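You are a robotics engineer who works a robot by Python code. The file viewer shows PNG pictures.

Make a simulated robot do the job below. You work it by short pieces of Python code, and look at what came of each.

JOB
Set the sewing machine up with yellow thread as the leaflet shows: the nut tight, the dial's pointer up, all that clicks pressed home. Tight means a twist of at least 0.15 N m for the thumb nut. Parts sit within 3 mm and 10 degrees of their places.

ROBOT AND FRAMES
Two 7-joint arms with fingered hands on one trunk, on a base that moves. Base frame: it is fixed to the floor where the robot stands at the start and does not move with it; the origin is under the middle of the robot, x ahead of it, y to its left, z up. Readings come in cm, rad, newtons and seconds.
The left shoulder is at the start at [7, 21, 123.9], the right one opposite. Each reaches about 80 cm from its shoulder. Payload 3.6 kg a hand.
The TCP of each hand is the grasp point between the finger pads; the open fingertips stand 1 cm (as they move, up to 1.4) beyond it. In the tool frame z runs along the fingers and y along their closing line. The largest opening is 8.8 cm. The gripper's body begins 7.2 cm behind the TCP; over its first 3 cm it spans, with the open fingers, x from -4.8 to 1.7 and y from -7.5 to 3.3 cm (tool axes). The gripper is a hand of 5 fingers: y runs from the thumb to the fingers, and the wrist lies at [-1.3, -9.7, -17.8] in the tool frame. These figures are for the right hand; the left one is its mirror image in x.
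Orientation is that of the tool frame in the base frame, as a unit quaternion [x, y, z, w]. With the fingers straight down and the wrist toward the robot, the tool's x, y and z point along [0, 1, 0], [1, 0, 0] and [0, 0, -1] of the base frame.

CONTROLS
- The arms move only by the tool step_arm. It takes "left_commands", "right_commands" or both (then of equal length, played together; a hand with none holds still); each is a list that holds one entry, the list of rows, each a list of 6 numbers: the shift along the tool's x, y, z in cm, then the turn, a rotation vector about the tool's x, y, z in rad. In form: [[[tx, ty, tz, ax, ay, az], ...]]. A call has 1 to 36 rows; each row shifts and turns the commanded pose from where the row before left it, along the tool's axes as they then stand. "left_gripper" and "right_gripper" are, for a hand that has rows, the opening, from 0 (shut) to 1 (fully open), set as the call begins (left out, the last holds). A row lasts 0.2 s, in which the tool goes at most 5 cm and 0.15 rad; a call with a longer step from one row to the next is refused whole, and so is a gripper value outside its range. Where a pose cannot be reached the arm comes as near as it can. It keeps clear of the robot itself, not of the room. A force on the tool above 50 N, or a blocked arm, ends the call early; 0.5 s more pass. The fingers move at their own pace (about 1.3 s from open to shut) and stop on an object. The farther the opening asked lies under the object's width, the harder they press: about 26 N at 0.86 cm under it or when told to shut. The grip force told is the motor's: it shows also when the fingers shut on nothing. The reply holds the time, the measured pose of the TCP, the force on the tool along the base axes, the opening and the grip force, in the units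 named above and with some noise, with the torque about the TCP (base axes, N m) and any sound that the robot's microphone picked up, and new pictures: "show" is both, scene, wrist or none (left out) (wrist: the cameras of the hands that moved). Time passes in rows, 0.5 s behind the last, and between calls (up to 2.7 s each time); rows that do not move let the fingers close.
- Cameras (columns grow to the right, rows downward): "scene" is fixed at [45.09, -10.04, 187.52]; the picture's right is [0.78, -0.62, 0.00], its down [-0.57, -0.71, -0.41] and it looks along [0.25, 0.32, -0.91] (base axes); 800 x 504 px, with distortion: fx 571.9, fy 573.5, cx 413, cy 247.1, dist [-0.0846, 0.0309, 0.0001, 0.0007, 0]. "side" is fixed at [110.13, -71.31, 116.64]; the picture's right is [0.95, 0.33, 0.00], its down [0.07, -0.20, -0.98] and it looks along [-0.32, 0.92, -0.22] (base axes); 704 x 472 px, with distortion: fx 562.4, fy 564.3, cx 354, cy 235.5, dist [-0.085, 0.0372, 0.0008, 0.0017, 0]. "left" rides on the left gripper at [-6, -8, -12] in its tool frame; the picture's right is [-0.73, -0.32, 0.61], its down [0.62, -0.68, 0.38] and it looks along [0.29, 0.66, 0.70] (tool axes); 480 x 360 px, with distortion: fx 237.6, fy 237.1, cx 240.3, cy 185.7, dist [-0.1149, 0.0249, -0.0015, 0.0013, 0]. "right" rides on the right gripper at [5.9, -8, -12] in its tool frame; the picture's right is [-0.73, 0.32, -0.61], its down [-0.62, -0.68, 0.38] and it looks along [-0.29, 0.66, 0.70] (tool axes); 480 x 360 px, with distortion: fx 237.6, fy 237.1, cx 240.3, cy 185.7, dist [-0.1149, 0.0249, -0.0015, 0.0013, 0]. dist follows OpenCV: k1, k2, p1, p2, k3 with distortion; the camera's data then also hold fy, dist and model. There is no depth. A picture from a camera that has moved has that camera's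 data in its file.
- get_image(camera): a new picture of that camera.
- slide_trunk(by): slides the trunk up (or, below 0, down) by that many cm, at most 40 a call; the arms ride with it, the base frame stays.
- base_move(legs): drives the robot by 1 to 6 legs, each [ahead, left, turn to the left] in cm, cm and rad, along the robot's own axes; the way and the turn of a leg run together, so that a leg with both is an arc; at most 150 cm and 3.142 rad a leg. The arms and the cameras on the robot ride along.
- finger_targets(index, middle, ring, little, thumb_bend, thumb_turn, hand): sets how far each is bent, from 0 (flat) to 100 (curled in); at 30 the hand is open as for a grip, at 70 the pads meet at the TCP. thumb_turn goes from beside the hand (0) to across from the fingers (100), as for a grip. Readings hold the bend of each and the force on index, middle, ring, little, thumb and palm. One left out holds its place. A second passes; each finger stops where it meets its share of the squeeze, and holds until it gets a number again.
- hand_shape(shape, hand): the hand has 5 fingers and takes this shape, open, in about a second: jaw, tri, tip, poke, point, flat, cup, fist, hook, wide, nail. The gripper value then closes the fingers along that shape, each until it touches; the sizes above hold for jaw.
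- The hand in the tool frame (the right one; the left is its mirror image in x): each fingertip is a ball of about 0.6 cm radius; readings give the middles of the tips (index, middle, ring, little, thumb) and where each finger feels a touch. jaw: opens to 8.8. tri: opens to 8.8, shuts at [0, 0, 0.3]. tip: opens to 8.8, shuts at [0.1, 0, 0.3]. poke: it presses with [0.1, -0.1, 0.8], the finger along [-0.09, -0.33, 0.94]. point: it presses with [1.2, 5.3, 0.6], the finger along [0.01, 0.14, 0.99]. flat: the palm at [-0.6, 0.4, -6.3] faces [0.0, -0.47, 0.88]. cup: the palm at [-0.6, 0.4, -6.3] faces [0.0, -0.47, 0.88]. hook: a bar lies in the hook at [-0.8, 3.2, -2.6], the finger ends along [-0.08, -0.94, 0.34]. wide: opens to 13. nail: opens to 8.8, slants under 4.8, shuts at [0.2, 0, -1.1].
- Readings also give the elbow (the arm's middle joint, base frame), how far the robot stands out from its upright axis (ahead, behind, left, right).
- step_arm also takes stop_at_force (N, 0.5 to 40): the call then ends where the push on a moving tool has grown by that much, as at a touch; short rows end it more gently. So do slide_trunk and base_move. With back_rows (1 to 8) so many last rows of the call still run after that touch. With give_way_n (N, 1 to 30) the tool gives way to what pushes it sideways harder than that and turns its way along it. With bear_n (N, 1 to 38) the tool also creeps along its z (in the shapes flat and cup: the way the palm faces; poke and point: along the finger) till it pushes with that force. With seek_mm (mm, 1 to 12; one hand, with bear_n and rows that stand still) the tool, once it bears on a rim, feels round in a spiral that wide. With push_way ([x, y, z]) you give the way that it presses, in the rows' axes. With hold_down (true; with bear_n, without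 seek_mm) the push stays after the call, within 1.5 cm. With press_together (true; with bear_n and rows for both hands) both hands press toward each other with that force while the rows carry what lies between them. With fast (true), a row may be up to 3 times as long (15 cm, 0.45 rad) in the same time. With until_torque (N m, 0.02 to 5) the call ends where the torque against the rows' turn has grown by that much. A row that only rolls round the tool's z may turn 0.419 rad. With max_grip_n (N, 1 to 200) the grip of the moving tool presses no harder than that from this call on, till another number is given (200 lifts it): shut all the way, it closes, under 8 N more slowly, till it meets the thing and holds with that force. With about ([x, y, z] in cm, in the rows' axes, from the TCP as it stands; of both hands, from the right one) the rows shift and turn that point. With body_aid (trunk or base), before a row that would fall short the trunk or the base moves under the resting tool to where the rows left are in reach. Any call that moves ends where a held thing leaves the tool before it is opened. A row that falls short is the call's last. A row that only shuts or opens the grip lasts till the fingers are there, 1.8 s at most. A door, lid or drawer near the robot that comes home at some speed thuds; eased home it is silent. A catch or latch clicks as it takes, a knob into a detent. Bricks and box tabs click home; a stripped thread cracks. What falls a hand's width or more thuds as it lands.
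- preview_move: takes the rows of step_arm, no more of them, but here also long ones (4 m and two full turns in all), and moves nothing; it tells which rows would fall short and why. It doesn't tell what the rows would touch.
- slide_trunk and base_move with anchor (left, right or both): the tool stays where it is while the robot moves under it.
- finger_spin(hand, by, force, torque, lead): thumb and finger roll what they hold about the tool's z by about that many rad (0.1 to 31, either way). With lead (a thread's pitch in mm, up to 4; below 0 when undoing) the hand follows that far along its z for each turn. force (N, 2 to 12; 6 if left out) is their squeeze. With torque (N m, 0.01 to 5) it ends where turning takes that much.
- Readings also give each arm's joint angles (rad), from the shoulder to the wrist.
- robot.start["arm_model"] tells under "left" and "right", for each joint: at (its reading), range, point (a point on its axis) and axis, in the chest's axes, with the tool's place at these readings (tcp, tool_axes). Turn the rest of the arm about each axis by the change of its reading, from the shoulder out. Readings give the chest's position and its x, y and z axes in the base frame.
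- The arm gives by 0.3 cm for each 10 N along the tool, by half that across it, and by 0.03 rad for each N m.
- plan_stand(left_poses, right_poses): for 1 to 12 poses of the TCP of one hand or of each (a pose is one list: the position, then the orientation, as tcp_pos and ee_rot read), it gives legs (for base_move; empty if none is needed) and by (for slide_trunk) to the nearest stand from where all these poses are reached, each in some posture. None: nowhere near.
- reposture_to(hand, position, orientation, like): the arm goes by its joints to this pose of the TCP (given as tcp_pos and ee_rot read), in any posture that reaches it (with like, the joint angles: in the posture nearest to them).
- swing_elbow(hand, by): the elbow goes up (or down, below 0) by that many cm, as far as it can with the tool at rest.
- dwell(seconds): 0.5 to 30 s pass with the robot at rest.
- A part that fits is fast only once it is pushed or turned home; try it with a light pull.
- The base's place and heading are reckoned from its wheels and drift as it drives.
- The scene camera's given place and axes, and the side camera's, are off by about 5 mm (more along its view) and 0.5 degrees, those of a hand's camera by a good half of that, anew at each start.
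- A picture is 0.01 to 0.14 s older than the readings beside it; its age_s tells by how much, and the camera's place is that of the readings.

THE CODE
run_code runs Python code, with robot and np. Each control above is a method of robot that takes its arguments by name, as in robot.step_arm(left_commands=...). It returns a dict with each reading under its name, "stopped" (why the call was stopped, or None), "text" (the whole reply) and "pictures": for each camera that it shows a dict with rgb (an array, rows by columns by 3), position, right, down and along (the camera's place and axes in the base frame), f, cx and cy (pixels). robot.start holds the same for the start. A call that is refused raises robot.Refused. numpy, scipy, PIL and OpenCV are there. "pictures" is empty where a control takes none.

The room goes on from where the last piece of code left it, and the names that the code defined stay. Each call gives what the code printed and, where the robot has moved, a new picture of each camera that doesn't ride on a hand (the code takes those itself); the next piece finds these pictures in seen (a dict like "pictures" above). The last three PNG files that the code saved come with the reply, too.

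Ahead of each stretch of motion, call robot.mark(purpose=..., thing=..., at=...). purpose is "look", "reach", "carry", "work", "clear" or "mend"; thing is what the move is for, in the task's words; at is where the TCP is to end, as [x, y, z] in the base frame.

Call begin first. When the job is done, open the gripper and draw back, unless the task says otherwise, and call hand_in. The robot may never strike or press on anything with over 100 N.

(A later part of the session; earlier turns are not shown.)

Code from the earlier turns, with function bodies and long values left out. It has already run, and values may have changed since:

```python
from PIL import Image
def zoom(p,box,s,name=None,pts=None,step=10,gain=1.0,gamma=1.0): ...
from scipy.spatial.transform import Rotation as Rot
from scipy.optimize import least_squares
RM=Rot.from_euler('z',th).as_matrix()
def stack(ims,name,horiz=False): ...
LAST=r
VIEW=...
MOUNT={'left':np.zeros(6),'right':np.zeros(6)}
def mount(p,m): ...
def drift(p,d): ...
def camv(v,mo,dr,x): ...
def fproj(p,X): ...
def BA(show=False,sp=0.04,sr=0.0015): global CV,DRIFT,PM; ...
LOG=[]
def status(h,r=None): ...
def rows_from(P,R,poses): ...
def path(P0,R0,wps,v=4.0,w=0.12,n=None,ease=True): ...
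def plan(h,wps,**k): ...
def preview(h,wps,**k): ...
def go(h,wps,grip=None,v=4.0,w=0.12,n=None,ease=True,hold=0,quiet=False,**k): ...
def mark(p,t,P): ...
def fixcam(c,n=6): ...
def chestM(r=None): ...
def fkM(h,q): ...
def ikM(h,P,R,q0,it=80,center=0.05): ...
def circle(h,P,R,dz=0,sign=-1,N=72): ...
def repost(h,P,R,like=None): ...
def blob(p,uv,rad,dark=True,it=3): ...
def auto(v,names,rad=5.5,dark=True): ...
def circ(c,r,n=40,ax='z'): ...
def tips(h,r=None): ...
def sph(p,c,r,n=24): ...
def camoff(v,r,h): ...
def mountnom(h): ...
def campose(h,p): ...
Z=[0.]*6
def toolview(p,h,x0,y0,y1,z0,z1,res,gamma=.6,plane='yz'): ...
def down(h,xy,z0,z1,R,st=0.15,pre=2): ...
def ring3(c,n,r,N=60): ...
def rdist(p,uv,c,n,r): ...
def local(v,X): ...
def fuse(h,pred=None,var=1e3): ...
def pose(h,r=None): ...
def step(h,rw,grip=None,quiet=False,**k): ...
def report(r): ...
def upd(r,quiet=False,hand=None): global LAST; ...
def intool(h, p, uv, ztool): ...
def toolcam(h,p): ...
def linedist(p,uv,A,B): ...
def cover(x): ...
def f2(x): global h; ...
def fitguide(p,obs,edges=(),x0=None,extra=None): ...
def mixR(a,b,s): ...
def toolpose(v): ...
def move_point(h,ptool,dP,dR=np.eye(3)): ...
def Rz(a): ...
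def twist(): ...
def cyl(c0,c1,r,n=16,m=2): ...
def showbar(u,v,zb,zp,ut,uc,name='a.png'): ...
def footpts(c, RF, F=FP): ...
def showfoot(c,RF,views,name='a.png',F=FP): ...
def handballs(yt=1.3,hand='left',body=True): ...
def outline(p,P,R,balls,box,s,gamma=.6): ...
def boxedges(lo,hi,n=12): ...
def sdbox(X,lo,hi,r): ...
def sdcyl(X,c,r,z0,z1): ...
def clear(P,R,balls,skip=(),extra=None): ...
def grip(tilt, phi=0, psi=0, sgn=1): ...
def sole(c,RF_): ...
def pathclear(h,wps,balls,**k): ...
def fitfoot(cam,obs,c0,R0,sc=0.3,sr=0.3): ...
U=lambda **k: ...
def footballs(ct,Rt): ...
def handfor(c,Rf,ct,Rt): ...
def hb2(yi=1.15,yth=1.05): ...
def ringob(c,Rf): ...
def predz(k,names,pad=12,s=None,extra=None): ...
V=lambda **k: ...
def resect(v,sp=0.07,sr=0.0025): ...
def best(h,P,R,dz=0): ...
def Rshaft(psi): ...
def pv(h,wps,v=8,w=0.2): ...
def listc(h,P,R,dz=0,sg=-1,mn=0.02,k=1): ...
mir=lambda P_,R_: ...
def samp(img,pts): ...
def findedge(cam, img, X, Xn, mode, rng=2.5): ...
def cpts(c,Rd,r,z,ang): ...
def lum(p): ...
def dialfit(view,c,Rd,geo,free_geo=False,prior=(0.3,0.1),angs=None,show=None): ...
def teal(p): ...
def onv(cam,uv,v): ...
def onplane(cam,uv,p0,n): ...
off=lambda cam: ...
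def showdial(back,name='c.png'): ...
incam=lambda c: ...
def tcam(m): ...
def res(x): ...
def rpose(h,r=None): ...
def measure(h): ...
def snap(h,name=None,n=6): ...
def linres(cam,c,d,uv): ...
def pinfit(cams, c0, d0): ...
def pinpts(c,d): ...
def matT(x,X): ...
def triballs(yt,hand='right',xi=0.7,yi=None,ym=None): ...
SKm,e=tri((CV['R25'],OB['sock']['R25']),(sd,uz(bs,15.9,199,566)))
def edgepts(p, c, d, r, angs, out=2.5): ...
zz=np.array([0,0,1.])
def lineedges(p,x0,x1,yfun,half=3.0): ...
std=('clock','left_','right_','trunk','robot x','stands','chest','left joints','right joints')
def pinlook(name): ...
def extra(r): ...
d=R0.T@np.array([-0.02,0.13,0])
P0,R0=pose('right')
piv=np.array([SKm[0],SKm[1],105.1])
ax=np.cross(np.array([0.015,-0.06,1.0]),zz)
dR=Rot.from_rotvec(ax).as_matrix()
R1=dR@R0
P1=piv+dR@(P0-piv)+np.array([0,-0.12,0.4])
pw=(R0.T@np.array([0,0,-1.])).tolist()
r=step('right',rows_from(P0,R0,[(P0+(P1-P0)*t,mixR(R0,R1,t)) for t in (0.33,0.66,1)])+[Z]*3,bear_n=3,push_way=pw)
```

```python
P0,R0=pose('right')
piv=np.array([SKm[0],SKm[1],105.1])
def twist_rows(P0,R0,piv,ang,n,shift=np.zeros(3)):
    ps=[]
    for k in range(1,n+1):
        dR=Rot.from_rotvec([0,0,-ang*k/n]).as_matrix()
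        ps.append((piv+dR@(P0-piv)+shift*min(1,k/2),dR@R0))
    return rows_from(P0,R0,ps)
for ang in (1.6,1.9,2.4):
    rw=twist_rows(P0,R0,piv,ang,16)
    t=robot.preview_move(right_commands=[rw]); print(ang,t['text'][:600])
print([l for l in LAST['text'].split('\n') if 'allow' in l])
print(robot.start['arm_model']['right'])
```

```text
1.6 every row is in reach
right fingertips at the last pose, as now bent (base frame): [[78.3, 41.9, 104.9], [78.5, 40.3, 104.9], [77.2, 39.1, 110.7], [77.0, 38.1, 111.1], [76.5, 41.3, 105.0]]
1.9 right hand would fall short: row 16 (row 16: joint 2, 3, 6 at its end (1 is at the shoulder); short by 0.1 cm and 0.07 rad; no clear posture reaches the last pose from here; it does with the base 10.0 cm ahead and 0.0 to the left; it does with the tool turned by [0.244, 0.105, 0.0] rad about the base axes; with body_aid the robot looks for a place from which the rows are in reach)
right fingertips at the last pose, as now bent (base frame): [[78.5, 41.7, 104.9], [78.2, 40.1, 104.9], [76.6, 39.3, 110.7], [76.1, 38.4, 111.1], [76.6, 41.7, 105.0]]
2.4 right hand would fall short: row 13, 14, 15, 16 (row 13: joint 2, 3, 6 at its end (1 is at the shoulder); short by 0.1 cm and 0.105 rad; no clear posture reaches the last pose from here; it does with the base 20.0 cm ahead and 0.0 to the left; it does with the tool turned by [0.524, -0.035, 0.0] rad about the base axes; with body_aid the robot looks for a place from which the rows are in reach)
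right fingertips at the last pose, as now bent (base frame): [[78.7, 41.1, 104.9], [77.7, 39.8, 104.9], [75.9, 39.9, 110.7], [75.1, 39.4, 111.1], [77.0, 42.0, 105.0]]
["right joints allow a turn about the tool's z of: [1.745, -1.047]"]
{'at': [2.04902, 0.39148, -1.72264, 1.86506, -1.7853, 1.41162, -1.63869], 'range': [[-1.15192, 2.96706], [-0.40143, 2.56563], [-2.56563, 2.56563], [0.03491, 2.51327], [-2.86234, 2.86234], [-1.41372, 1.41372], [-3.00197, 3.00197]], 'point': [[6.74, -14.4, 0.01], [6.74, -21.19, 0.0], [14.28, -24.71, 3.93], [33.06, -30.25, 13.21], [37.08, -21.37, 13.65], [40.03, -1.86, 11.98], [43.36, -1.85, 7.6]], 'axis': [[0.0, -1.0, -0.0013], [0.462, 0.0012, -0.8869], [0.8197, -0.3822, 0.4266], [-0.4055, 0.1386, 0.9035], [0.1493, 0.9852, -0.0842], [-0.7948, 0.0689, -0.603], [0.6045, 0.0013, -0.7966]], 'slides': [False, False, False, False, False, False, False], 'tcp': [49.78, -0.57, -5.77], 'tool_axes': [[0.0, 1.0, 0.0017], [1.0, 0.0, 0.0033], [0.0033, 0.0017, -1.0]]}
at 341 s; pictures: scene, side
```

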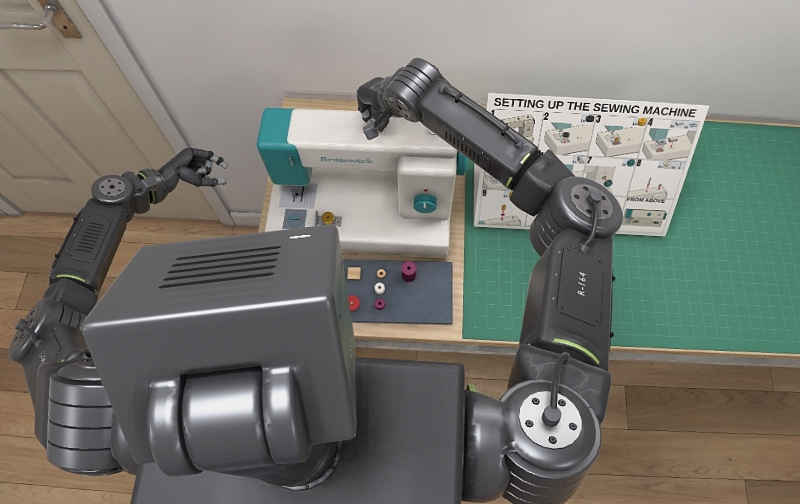

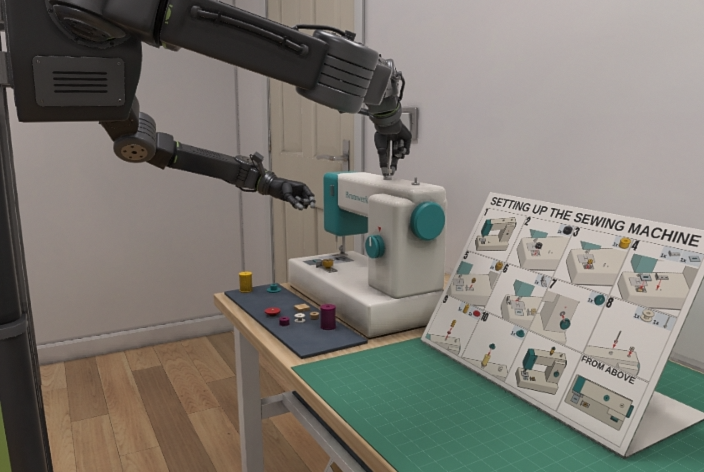

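```python
P0,R0=pose('right')
mark('work','spool pin',P0)
rw=twist_rows(P0,R0,piv,1.4,16,np.array([-0.08,-0.05,0]))+[Z]*2
pw=(R0.T@np.array([0,0,-1.])).tolist()
r=step('right',rw,bear_n=3,push_way=pw,until_torque=0.15)
print(pose('right')[0]-P0); extra(r)
pR,pD=pinlook('R35')
```

```text
right P [ 31.03  82.18 105.13] y [0.644, 0.765, 0.016] z [0.012, 0.011, -1.0] F [0.1  1.55 3.4 ] M [-0.01  0.01  0.  ] w 0.49 grip 13.5 ff [7.0, 10.1, 0.0, 0.1, 11.0, 0.1] q [1.6, -0.05, -1.96, 1.06, 1.14, -1.43, 1.92]
  t=344.6 stopped: None []
  meas-pred [ 0.17  0.07 -0.12]
[ 0.22  0.22 -0.12]
['right_mean force: [1.68, 1.18, 2.94]', 'right_fingertips: [[0.85, 0.3, 0.25], [-0.63, 1.04, 0.48], [-2.11, -0.49, -5.55], [-3.1, -0.5, -5.84], [0.1, -1.18, 0.15]]', 'right_touch: [[0.48, 0.16, 0.29], [-0.53, 0.75, 0.51], -, -, [0.03, -0.79, 0.21]]']
at 345 s; pictures: scene, side, a.png
```

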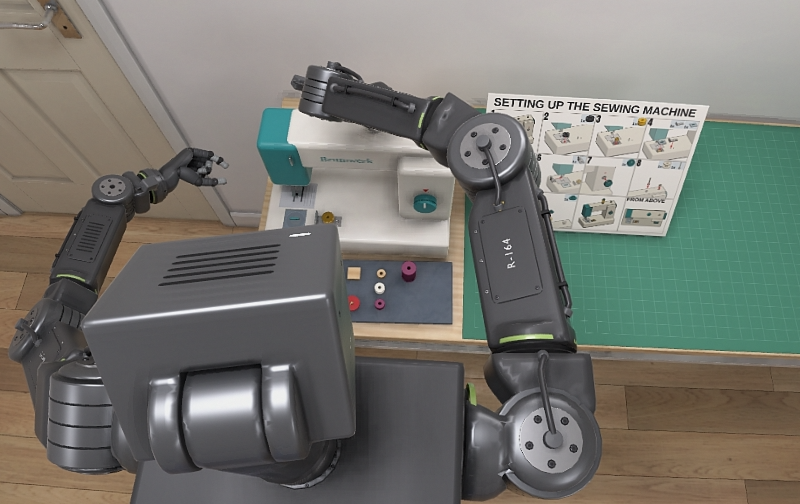

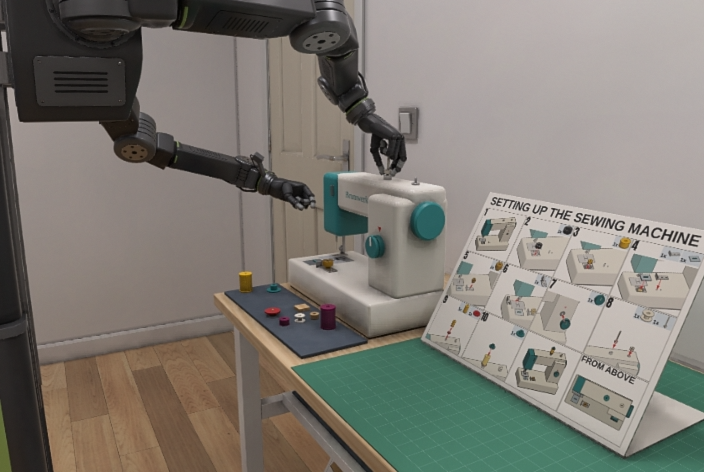

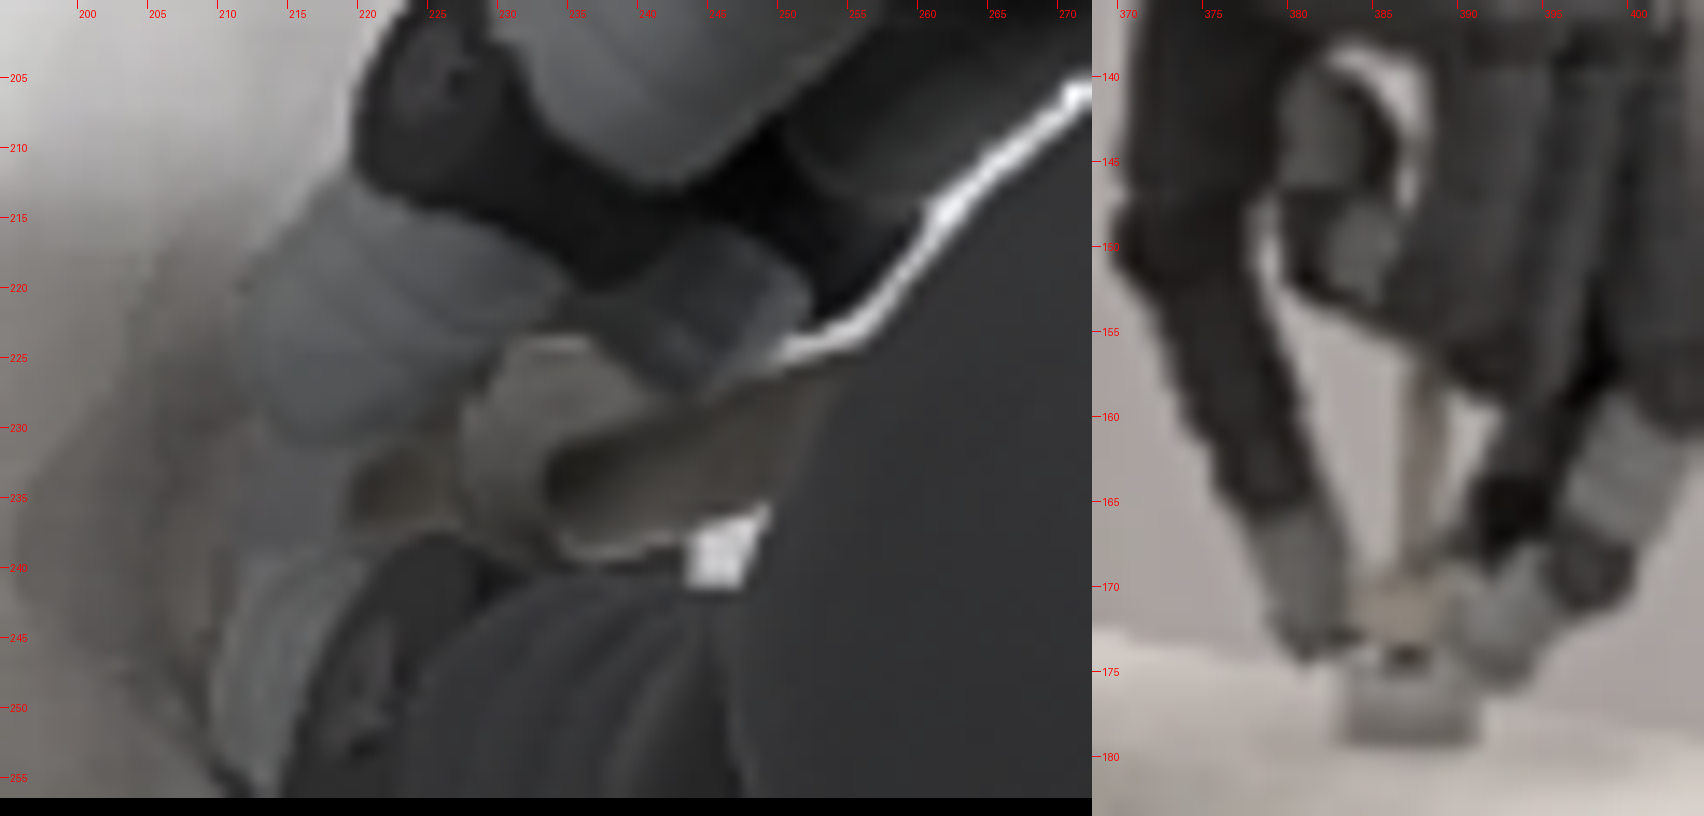

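```python
def gprint(pD,ys,x0=380,x1=395):
    g=np.asarray(pD['rgb']).astype(float).mean(2); print('   ',np.arange(x0,x1))
    for y in ys: print(y,g[y,x0:x1].round().astype(int))
gprint(pD,range(156,181))
A=zoom(pD,(375,153,400,183),28,None,None,gamma=0.9,step=5)
P0,R0=pose('right')
mark('work','spool pin',P0+[0,0,0.45])
r=step('right',rows_from(P0,R0,[(P0+[0,0,z],R0) for z in (0.15,0.3,0.45)])+[Z]*3)
print(pose('right')[0]-P0); extra(r)
pR,pD=pinlook('R36')
gprint(pD,range(156,181))
B=zoom(pD,(375,153,400,183),28,None,None,gamma=0.9,step=5)
stack([A,B],'b.png',True)
```

```text
[380 381 382 383 384 385 386 387 388 389 390 391 392 393 394]
156 [103 157 154 153 151 138 118  76  47  33  22  22  22  22  25]
157 [ 56 155 154 150 152 154 155 113  61  39  19  19  26  24  26]
158 [ 35 125 154 151 150 152 153 103  55  52  43  20  21  22  28]
159 [ 22  90 154 151 150 152 151  97  61  78 112  72  54  28  33]
160 [ 28  95 156 152 150 152 151 102  75  84 145 153 121  50  32]
161 [ 21  65 141 153 151 152 151 105  83  86 144 159  99  45  31]
162 [ 20  41 119 153 151 150 151 106  87  97 148 147  61  36  34]
163 [ 26  32  97 153 152 150 149  97  88 103 148 107  47  33  30]
164 [ 28  24  66 135 152 152 149  97  92 115 128  51  16  11  14]
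165 [ 27  36  54 108 150 153 150  97  93 120 101  35  10  10   8]
166 [ 52  59  54  86 141 153 146  97  93 111  83  35  12  10   9]
167 [ 73  72  62  69 127 155 145  96  89  75  48  33  10   7  21]
168 [ 74  72  66  62 109 148 137  81  70  60  44  35  18  35  75]
169 [ 77  74  68  70 106 123 107  78  64  83  91  72  45  76  91]
170 [ 77  76  67  65  96 105  95  96  91 102 105 108  86  99  94]
171 [ 81  77  65  64  96 112 112 112 108  98  87 100 102  95  87]
172 [ 70  73  65  65  95 112 113 113 108  93  84  97 100  91  83]
173 [ 66  57  56  42  58  99 101 104  97  85  76  89  91  89  80]
174 [112  61  82  85 113 130  72  40  62  97  83  71  71  72  74]
175 [164 137 157 133 108 109  80  73  83 111  99  80  66  63  77]
176 [170 168 170 143 113 119 113 118 115 108  96  96  93  93 117]
177 [160 161 161 135 104 103 104 108 106 103  99 112 151 151 153]
178 [154 155 152 124  92  88  91  93  90  87  85 111 164 162 162]
179 [146 148 143 118  94  89  87  86  84  84  87 114 157 157 156]
180 [147 148 148 148 147 145 141 137 136 138 142 156 160 157 156]
right P [ 30.94  82.21 105.31] y [0.644, 0.765, 0.015] z [0.012, 0.009, -1.0] F [-0.58  0.96 -4.1 ] M [ 0.03 -0.    0.02] w 0.57 grip 13.0 ff [7.9, 10.3, 0.1, 0.0, 9.8, 0.0] q [1.61, -0.05, -1.97, 1.06, 1.16, -1.43, 1.92]
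  t=345.8 stopped: None []
  meas-pred [-0.09  0.03 -0.27]
[-0.09  0.03  0.18]
['right_mean force: [0.79, 1.12, -3.97]', 'right_fingertips: [[0.73, 0.39, 0.31], [-0.76, 0.98, 0.37], [-2.11, -0.49, -5.55], [-3.1, -0.5, -5.84], [0.1, -1.18, 0.15]]', 'right_touch: [[0.38, 0.31, 0.3], [-0.61, 0.72, 0.38], -, -, [-0.01, -0.78, 0.2]]']
    [380 381 382 383 384 385 386 387 388 389 390 391 392 393 394]
156 [ 58 155 154 152 154 156 123  57  45  38  18  19  25  24  24]
157 [ 39 131 155 151 152 154 126  54  52  80  41  17  29  26  25]
158 [ 24  85 154 151 151 154 137  59  61 123 101  44  32  28  28]
159 [ 20  69 154 151 150 153 136  70  68 127 156 120  99  68  40]
160 [ 22  75 151 153 150 153 133  74  70 123 156 156 145  74  34]
161 [ 17  44 127 154 151 152 129  76  71 121 154 157 132  55  32]
162 [ 22  21  80 154 153 152 126  74  71 123 155 156 109  45  34]
163 [ 23  22  71 149 154 153 119  77  82 132 157 139  56  17  15]
164 [ 19  23  59 125 154 153 105  79  85 135 157  94  27   9   7]
165 [ 28  39  53  97 147 155  97  80  88 137 143  75  19  11  10]
166 [ 52  57  54  74 131 156  95  82  93 131  95  51  13   5   8]
167 [ 61  62  59  60 103 151  92  79  90 105  54  33  16  21  31]
168 [ 62  66  59  52  79 135  87  68  72  67  45  31  42  73  82]
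169 [64 65 62 72 96 98 81 73 82 96 96 73 83 95 91]
170 [ 68  68  58  77 116 100 101 121 108  90  90 103 106 101  93]
171 [ 70  63  51  67 110 111 112 116 108  88  90 104 104  90  85]
172 [ 62  57  48  63 104 111 113 114 105  82  82  92  92  84  78]
173 [ 75  42  51  55  87 109 102 104  94  86  71  77  82  84  80]
174 [134  77 124 130 136 136  72  39  71 145 102  68  63  66  95]
175 [163 156 156 131 110 108  80  73  87 125 115  91  76  79 113]
176 [165 166 166 138 111 118 113 116 113 113 104 111 128 139 146]
177 [158 159 158 134 104 103 104 106 105 104  99 115 160 157 153]
178 [152 153 150 123  93  89  91  92  89  85  85 112 166 165 164]
179 [145 145 141 118  94  89  87  86  83  84  92 116 161 158 157]
180 [147 147 147 147 147 144 141 138 137 139 145 157 160 157 157]
at 346 s; pictures: scene, side, a.png, b.png
```

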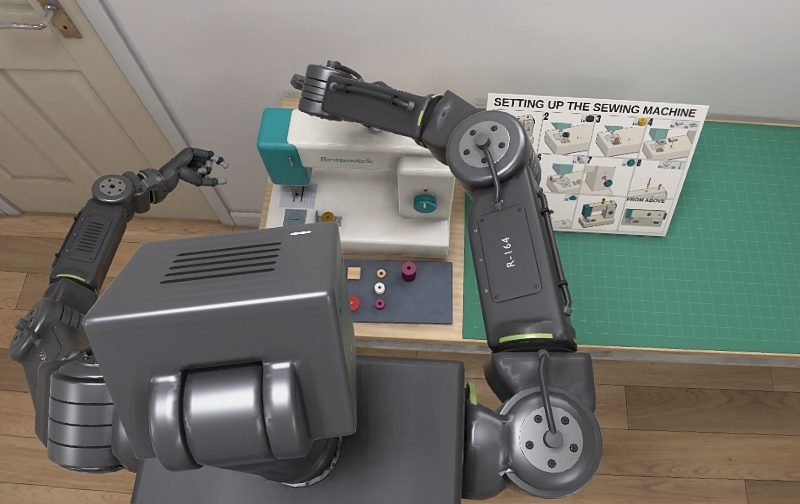

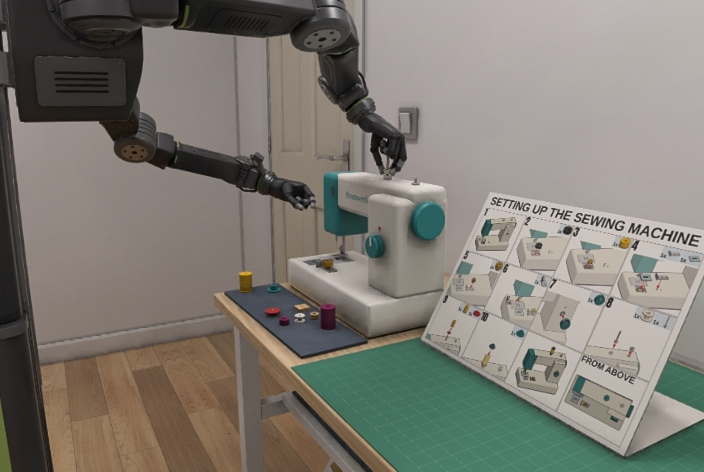

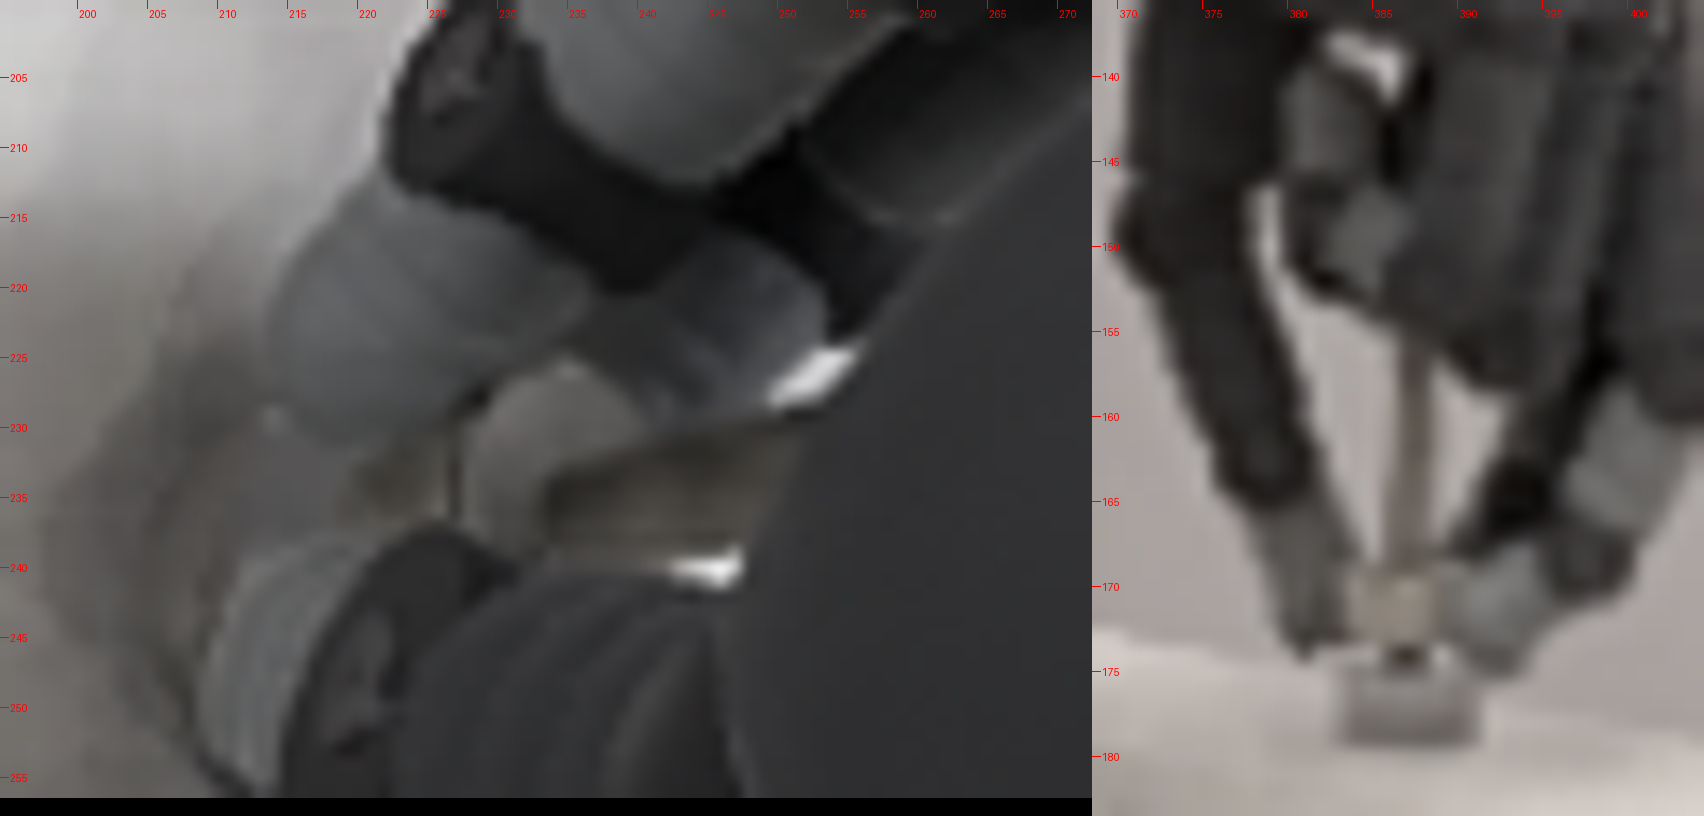

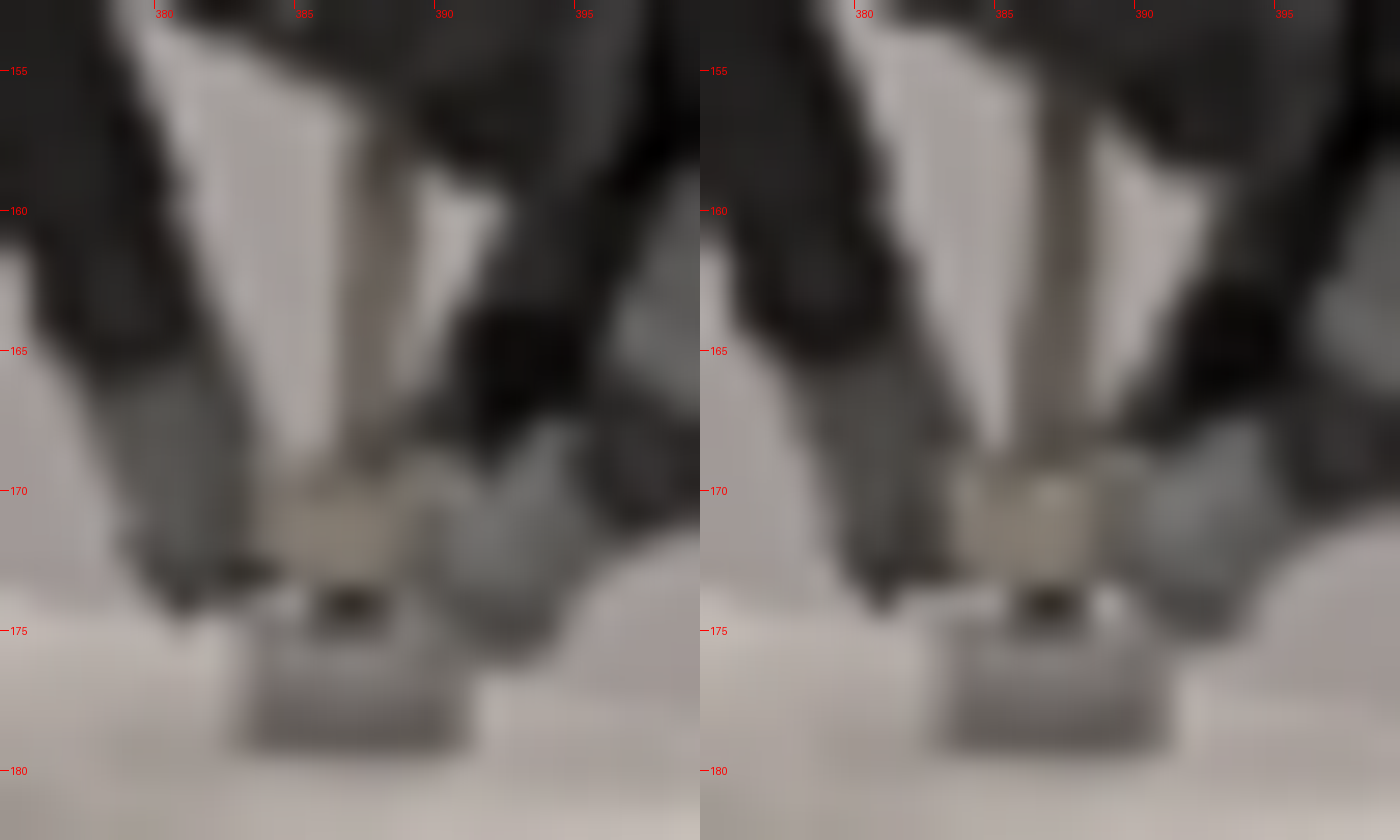

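```python
pR=snap('right','R36',24); pD=fixcam('side',24); pS=fixcam('scene',8)
p35=mount(VIEW['R35'][0],MOUNT['right'])
ims=[]
for p in (p35,pR):
    ims.append(zoom(p,(205,212,262,256),16,None,np.r_[fproj(p,np.array([SKm+[0,0,z] for z in np.arange(-0.75,5,0.25)]))],gamma=0.6,step=5))
stack(ims,'a.png',True)
zoom(pD,(365,125,410,185),18,'b.png',np.r_[fproj(pD,np.array([SKm+[0,0,z] for z in np.arange(-0.5,8,0.5)]))],gamma=0.6,step=5)
gprint(pD,range(136,150))
```

```text
[380 381 382 383 384 385 386 387 388 389 390 391 392 393 394]
136 [23 27 28 27 28 29 30 29 28 30 32 30 35 46 45]
137 [ 9  9 20 43 42 28 28 29 30 30 26 21 26 33 34]
138 [  9   8  42 112 115  78  69  39  26  29  25  23  24  29  33]
139 [  9  19  36  80 116 152 158  71  20  24  30  35  34  35  34]
140 [ 21  48  41  35  43  84 159  56   4  23  35  40  44  47  46]
141 [42 62 52 40 24 33 93 27  3 25 36 39 42 49 51]
142 [41 62 55 46 36 23 26 13 11 30 37 37 41 49 52]
143 [38 63 54 45 37 24  5 15 19 35 37 37 41 49 53]
144 [35 64 59 49 40 25  5 14 22 38 39 40 42 50 55]
145 [39 64 57 50 37 24  4 13 24 36 37 38 44 52 53]
146 [38 33 30 34 33 33 11 18 33 36 33 36 45 51 46]
147 [43 23 20 22 44 57 41 30 39 39 38 42 50 53 43]
148 [44 28 30 37 62 64 64 51 39 38 38 41 48 51 36]
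149 [47 25 34 57 68 72 69 54 37 36 37 41 47 47 36]
at 346 s; pictures: a.png, b.png
```

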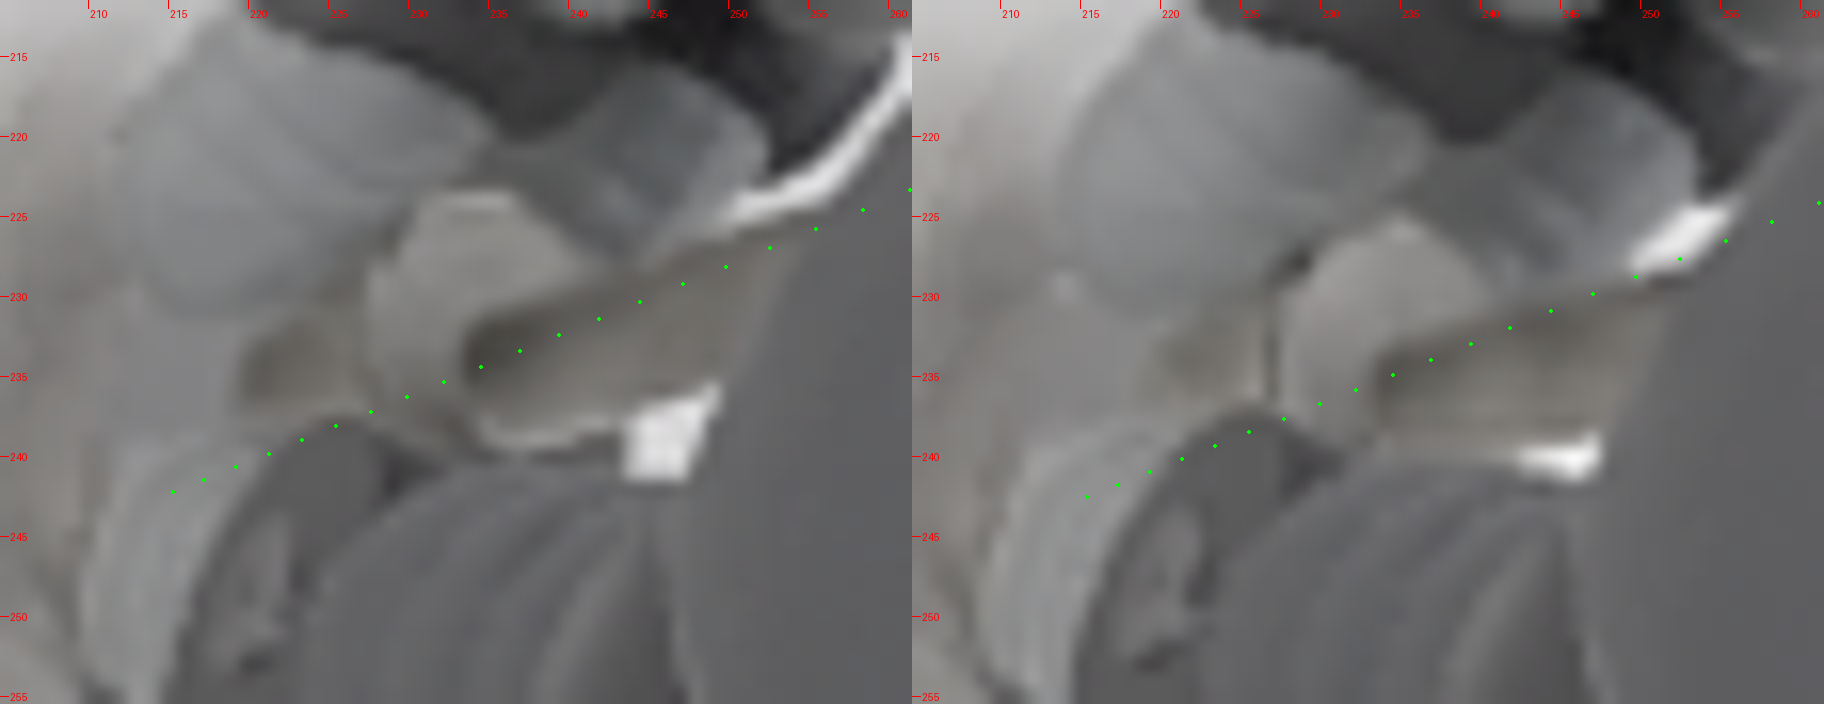

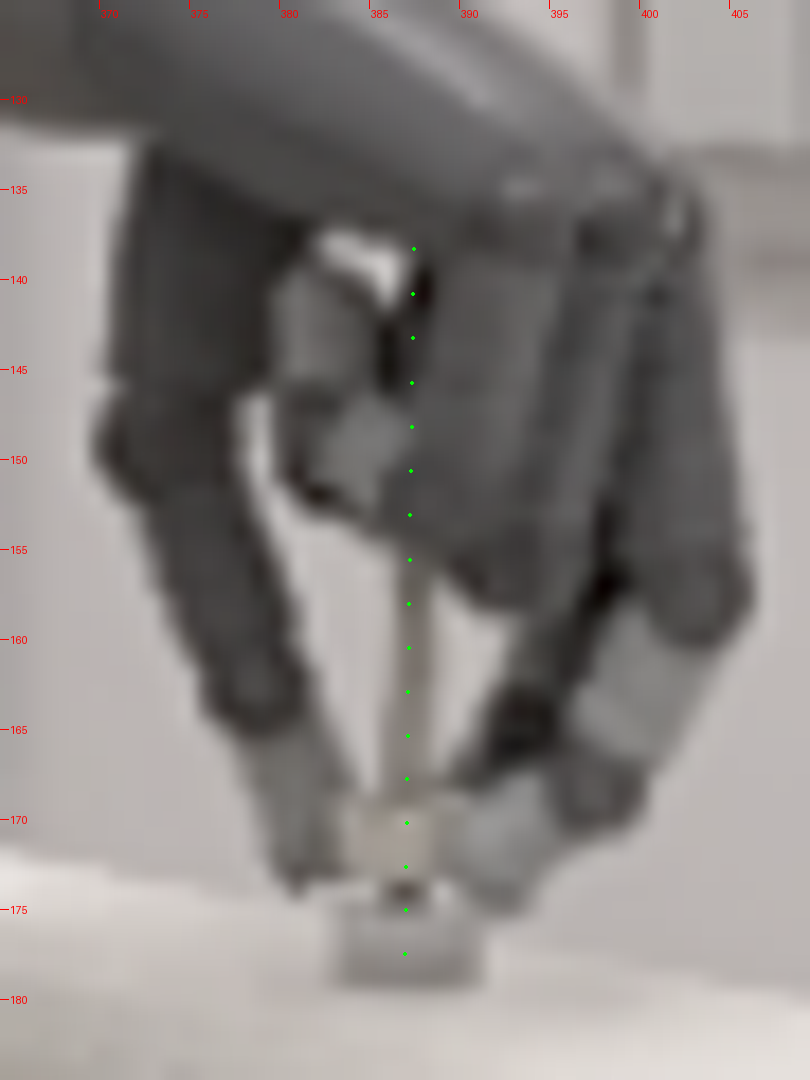

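```python
def lean(p,pD,s_hand,s_side,c0):
    def f(x):
        d=np.r_[x,1]
        a=fproj(p,np.array([c0,c0+2*d])); b=fproj(pD,np.array([c0,c0+3*d]))
        return [(a[1,1]-a[0,1])/(a[1,0]-a[0,0])-s_hand,(b[1,0]-b[0,0])/(b[0,1]-b[1,1])-s_side]
    s=least_squares(f,[0,0]); return s.x.round(3)
c0=np.array([SKm[0],SKm[1],105.45])
print('R36',lean(pR,pD,-0.14,0.03,c0),'R35',lean(p35,pD,-0.29,0.06,c0))
for nm,sh,ss in [('R34',-0.37,0.04),('R33',-0.44,-0.03),('R32',-0.48,-0.06),('R31',-0.42,-0.01),('R28',-0.56,-0.01),('R27',-0.455,0.01)]:
    print(nm,lean(mount(VIEW[nm][0],MOUNT['right']),pD,sh,ss,c0))
g=np.asarray(pR['rgb']).astype(float).mean(2)
print('   ',np.arange(232,254))
for y in range(226,243): print(y,g[y,232:254].round().astype(int))
Image.fromarray(np.asarray(pR['rgb']).astype(np.uint8)).resize((960,720)).save('c.png')
```

```text
R36 [ 0.27 -0.15] R35 [ 0.16 -0.05]
R34 [0.02 0.02]
R33 [-0.   -0.05]
R32 [-0.02 -0.07]
R31 [ 0.01 -0.03]
R28 [-0.04  0.  ]
R27 [ 0.01 -0.01]
    [232 233 234 235 236 237 238 239 240 241 242 243 244 245 246 247 248 249 250 251 252 253]
226 [ 72  78  93 111  99  70  52  48  48  47  45  49  54  62  68  67  75  80  92 132 192 219]
227 [105 104  99  97  94  89  76  59  53  57  54  47  47  56  70  74  81  94 143 197 215 190]
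228 [110 104  99  96  94  94  91  80  62  63  71  57  50  58  71  78  86 103 159 150 133 101]
229 [105 101  97  94  94  94  92  90  76  67  72  63  62  66  72  73  75  74  81  50  44  48]
230 [103  99  93  89  91  92  90  90  83  71  66  60  60  61  60  60  55  53  50  50  52  53]
231 [96 95 91 87 89 93 89 83 74 63 56 50 48 48 53 54 56 59 62 63 58 53]
232 [92 94 93 84 81 75 68 61 56 53 48 44 44 45 48 54 60 65 69 67 56 51]
233 [88 89 77 61 59 55 52 51 54 55 55 51 50 49 52 58 62 66 68 63 55 52]
234 [83 73 49 42 44 45 46 53 59 61 61 59 54 55 60 62 65 66 67 60 54 54]
235 [76 62 40 41 46 50 53 60 66 69 69 67 62 64 69 70 72 71 68 59 55 54]
236 [70 58 42 46 51 55 60 66 71 74 73 69 65 67 71 74 77 73 64 57 55 54]
237 [69 60 49 56 62 63 67 73 80 80 76 73 71 73 73 75 76 68 62 58 56 54]
238 [66 64 55 59 63 65 66 71 74 73 74 73 67 68 68 79 76 63 60 57 53 54]
239 [ 59  55  73  68  72  74  75  77  80  85  88  96  97 100 112 145  74  60  59  57  54  53]
240 [ 57  65  75  71  72  74  75  78  83  94 108 160 196 221 242 197  70  57  58  56  53  52]
241 [ 60  66  65  62  60  60  63  65  63  62  68  98 109 143 183 110  57  57  57  55  54  52]
242 [63 60 57 57 57 62 66 62 58 53 54 53 49 63 68 61 58 57 56 54 53 51]
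at 346 s; pictures: c.png
```

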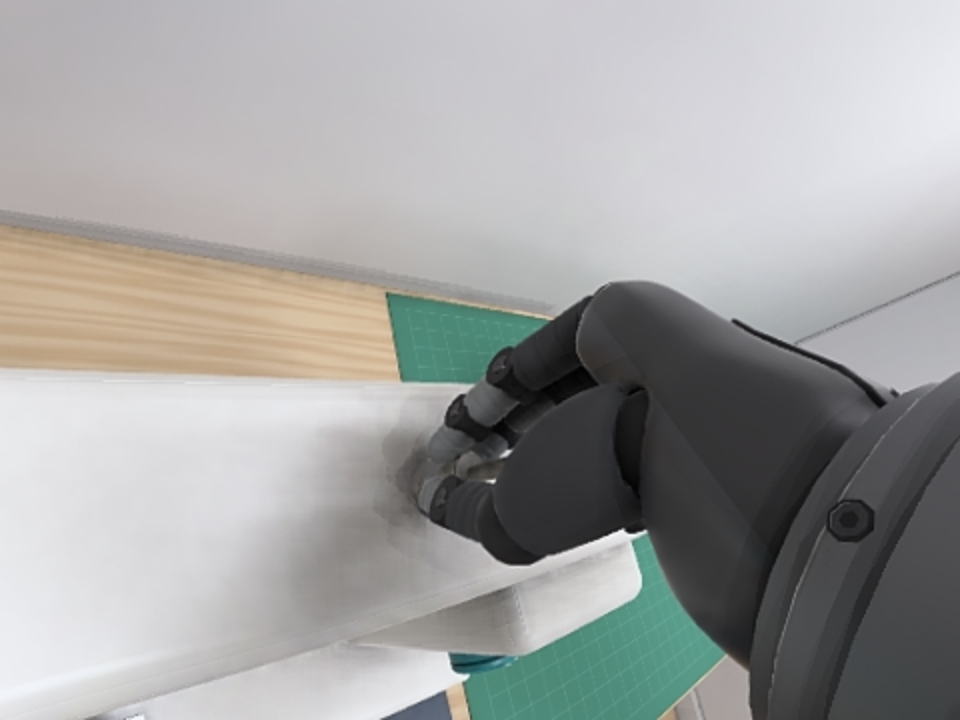

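```python
P0,R0=pose('right')
r=step('right',rows_from(P0,R0,[(P0+np.array([-0.13,0.11,0.04])*t,R0) for t in (0.5,1)])+[Z]*3)
print(pose('right')[0]-P0); extra(r)
pR=snap('right','R37',16); pD=fixcam('side',16)
a=zoom(pR,(205,212,262,256),16,None,np.r_[fproj(pR,np.array([SKm+[0,0,z] for z in np.arange(-0.75,5,0.25)]))],gamma=0.6,step=5)
b=zoom(pD,(375,153,400,183),24,None,None,gamma=0.9,step=5)
stack([a,b],'a.png',True)
gprint(pD,range(156,178))
```

```text
right P [ 30.83  82.25 105.37] y [0.644, 0.765, 0.015] z [0.012, 0.009, -1.0] F [ 1.22 -0.93 -5.3 ] M [ 0.01 -0.01 -0.04] w 0.4 grip 13.2 ff [4.3, 10.2, 0.0, 0.0, 10.0, 0.0] q [1.61, -0.06, -1.97, 1.05, 1.16, -1.43, 1.92]
  t=346.9 stopped: None []
  meas-pred [ 0.03 -0.13  0.02]
[-0.11  0.04  0.05]
['right_mean force: [0.12, -1.15, -5.33]', 'right_fingertips: [[0.73, 0.39, 0.31], [-0.76, 0.98, 0.37], [-2.11, -0.49, -5.55], [-3.1, -0.5, -5.84], [0.11, -1.16, 0.31]]', 'right_touch: [[0.4, 0.24, 0.29], [-0.57, 0.68, 0.38], -, -, [-0.15, -0.93, 0.26]]']
    [380 381 382 383 384 385 386 387 388 389 390 391 392 393 394]
156 [ 35 118 155 151 152 156 153  66  55  53  24  20  30  30  28]
157 [ 16  64 153 153 150 154 153  62  54  79  52  19  29  26  28]
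158 [ 16  45 137 151 150 153 153  64  57 102 126  61  47  28  33]
159 [ 19  51 149 152 150 153 153  71  68 109 153 149 132  56  35]
160 [ 18  46 136 154 150 153 151  75  69 109 152 157 126  54  33]
161 [ 26  26  87 153 152 153 146  75  70 112 154 157  95  45  37]
162 [ 33  21  64 148 153 153 142  78  70 113 156 156  83  40  36]
163 [ 28  21  53 132 154 152 141  79  70 115 154  93  33  14  24]
164 [ 23  22  42 101 151 154 141  83  72 118 145  56  12  14  11]
165 [ 34  39  52  80 136 154 142  91  81 124 129  51  13  11   8]
166 [ 57  62  61  69 118 153 141  97  90 123  90  55  15   7  18]
167 [ 61  64  63  64  94 147 139  92  82  81  50  42  21  34  69]
168 [ 64  67  65  60  75 125 121  80  70  64  45  39  47  82  98]
169 [ 61  63  61  71 106 106 108 105 100 101  86  88 100 109 101]
170 [ 68  67  59  66 105 118 123 124 120 110 100  99 107 100  92]
171 [ 67  62  54  63 102 115 117 117 110  97  91 100 100  89  81]
172 [ 64  53  50  54  91 112 115 117 110  92  79  88  90  87  80]
173 [102  47  55  54  81 124  92  75  84 102  82  74  80  83  91]
174 [146  96 130 141 138 132  69  30  58 134 135  77  61  65  87]
175 [162 155 154 133 109 106  80  76  82 117 125  94  78  93 131]
176 [163 164 164 139 113 121 116 120 118 119 112 116 141 147 148]
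177 [156 157 157 133 105 105 107 109 109 109 106 118 159 157 151]
at 347 s; pictures: scene, side, a.png
```

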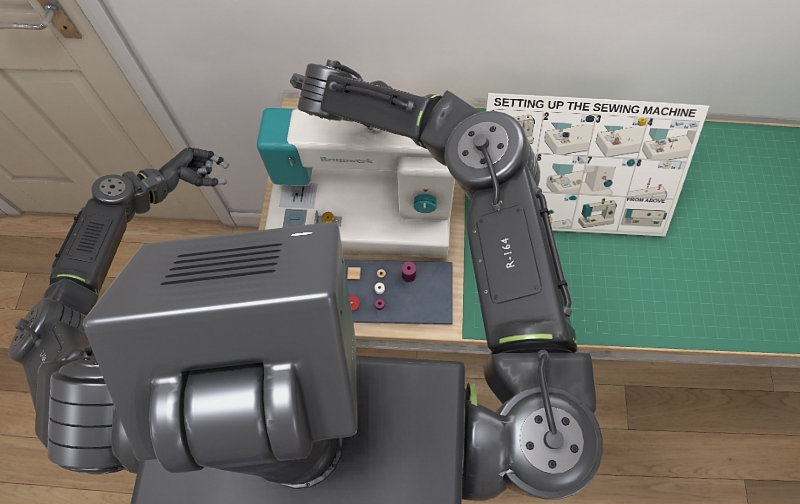

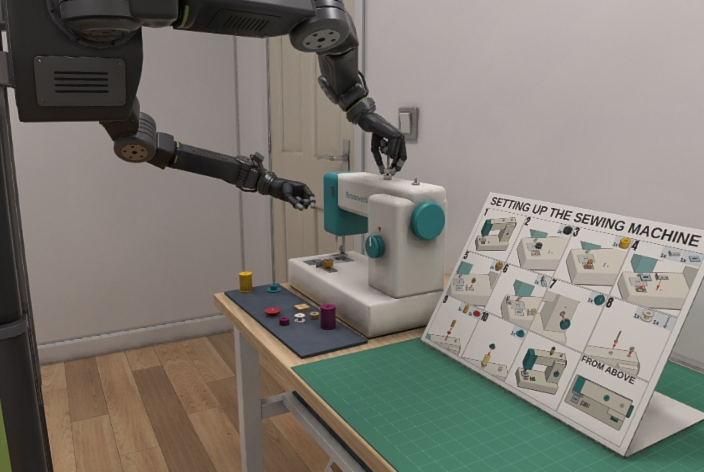

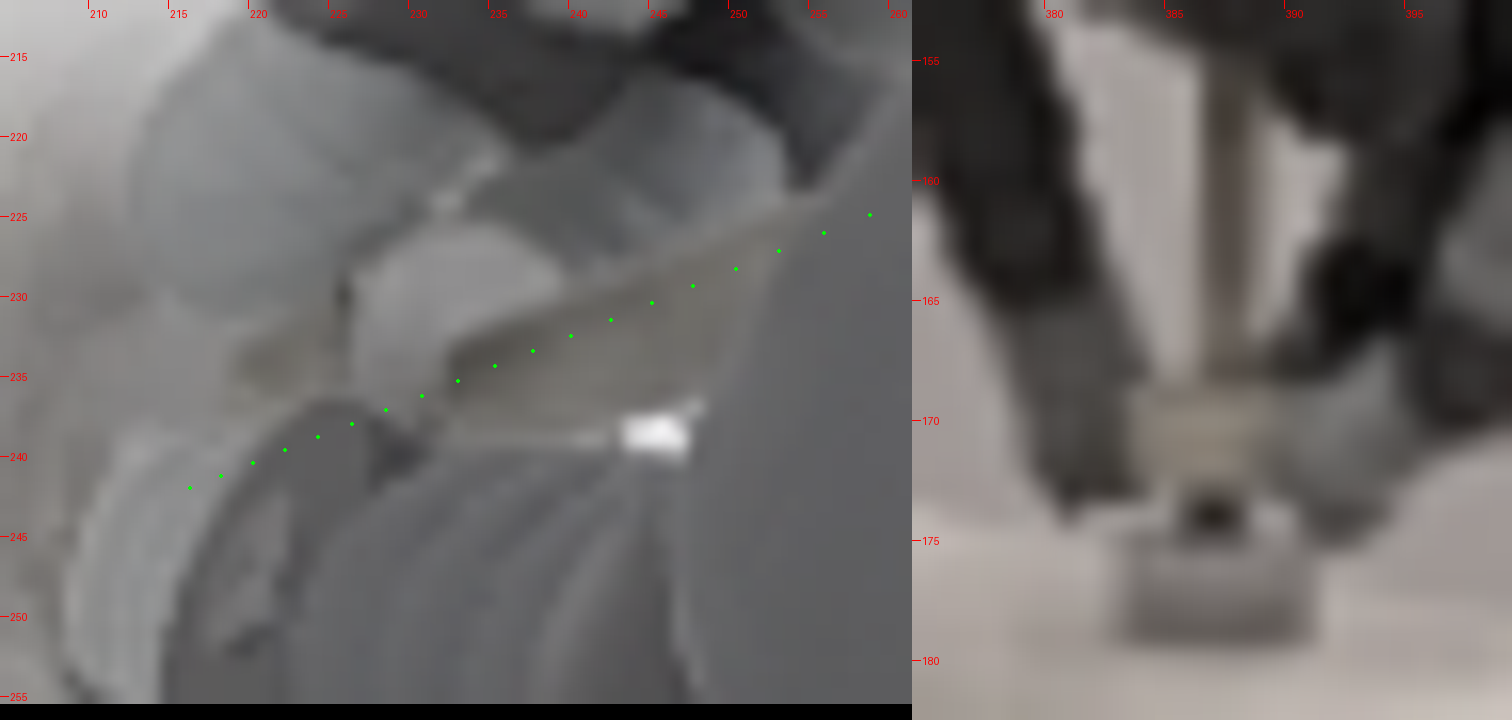

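```python
P0,R0=pose('right')
mark('clear','spool pin',P0+[0.05,-0.03,-0.2])
r=step('right',rows_from(P0,R0,[(P0+np.array([0.05,-0.03,-0.2]),R0)])+[Z]*3,grip=0.28)
print(pose('right')[0]-P0); extra(r)
pR=snap('right','R38',12); pD=fixcam('side',12)
a=zoom(pR,(200,205,265,256),14,None,np.r_[fproj(pR,np.array([SKm+[0,0,z] for z in np.arange(-0.75,5,0.25)]))],gamma=0.6,step=5)
b=zoom(pD,(365,135,410,183),15,None,None,gamma=0.9,step=5)
stack([a,b],'a.png',True)
gprint(pD,range(156,178))
```

```text
right P [ 30.87  82.24 105.23] y [0.645, 0.764, 0.015] z [0.012, 0.01, -1.0] F [-0.28 -1.05  0.2 ] M [0. 0. 0.] w 2.49 grip 0.1 ff [0.1, 0.0, 0.0, 0.1, 0.1, 0.0] q [1.61, -0.06, -2.0, 1.04, 1.18, -1.41, 1.92]
  t=348.3 stopped: None []
  meas-pred [-0.    0.06  0.16]
[ 0.05 -0.01 -0.14]
['right_mean force: [-0.14, 0.19, -0.51]', 'right_fingertips: [[0.84, 1.77, 0.32], [-0.75, 1.87, 0.4], [-2.02, -0.6, -4.77], [-3.05, -0.7, -5.24], [-0.04, -1.9, 0.25]]']
    [380 381 382 383 384 385 386 387 388 389 390 391 392 393 394]
156 [150 152 138  89  66  81  83  54  51  50  45  42  33  20  26]
157 [150 151 153 150 148 154 149  64  59  65  69  67  45  24  23]
158 [150 149 150 152 152 154 152  59  52 105 145 145 105  70  30]
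159 [150 149 150 149 150 152 148  70  67 115 153 156 153 134  85]
160 [150 148 150 150 150 152 141  75  73 116 152 152 153 154 154]
161 [150 149 150 150 150 151 140  79  78 118 151 151 149 150 151]
162 [151 149 150 150 150 152 140  82  79 118 150 151 150 150 150]
163 [152 149 149 150 150 151 140  84  78 118 150 151 150 150 150]
164 [148 150 150 150 150 151 141  86  79 120 151 151 150 150 150]
165 [136 152 150 149 149 151 138  86  79 123 152 151 149 150 150]
166 [106 152 150 148 149 151 133  84  80 124 152 150 149 149 150]
167 [ 73 144 152 150 150 152 138  80  76 122 153 152 150 149 151]
168 [ 60 116 152 152 145 139 126  71  68 113 144 151 151 150 152]
169 [ 53  73 149 148 108  97 120  99  97 104  92 110 149 152 147]
170 [ 55  60 133 143 119 114 121 121 122 122 117 122 152 150 127]
171 [ 53  59 136 141 117 110 114 114 113 114 111 122 151 146 107]
172 [ 53  75 148 138 111 109 111 113 113 114 109 125 150 147 101]
173 [ 76 131 152 150 146 143  91  73  84 119 139 148 150 150 117]
174 [148 150 150 146 146 144  74  34  53 117 146 146 150 150 149]
175 [162 155 151 130 112 110  82  78  84 108 115 116 148 148 150]
176 [163 163 160 131 107 120 115 121 120 121 113 115 150 149 148]
177 [155 156 156 127 101 104 106 108 108 106 103 111 152 150 148]
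at 348 s; pictures: scene, side, a.png
```

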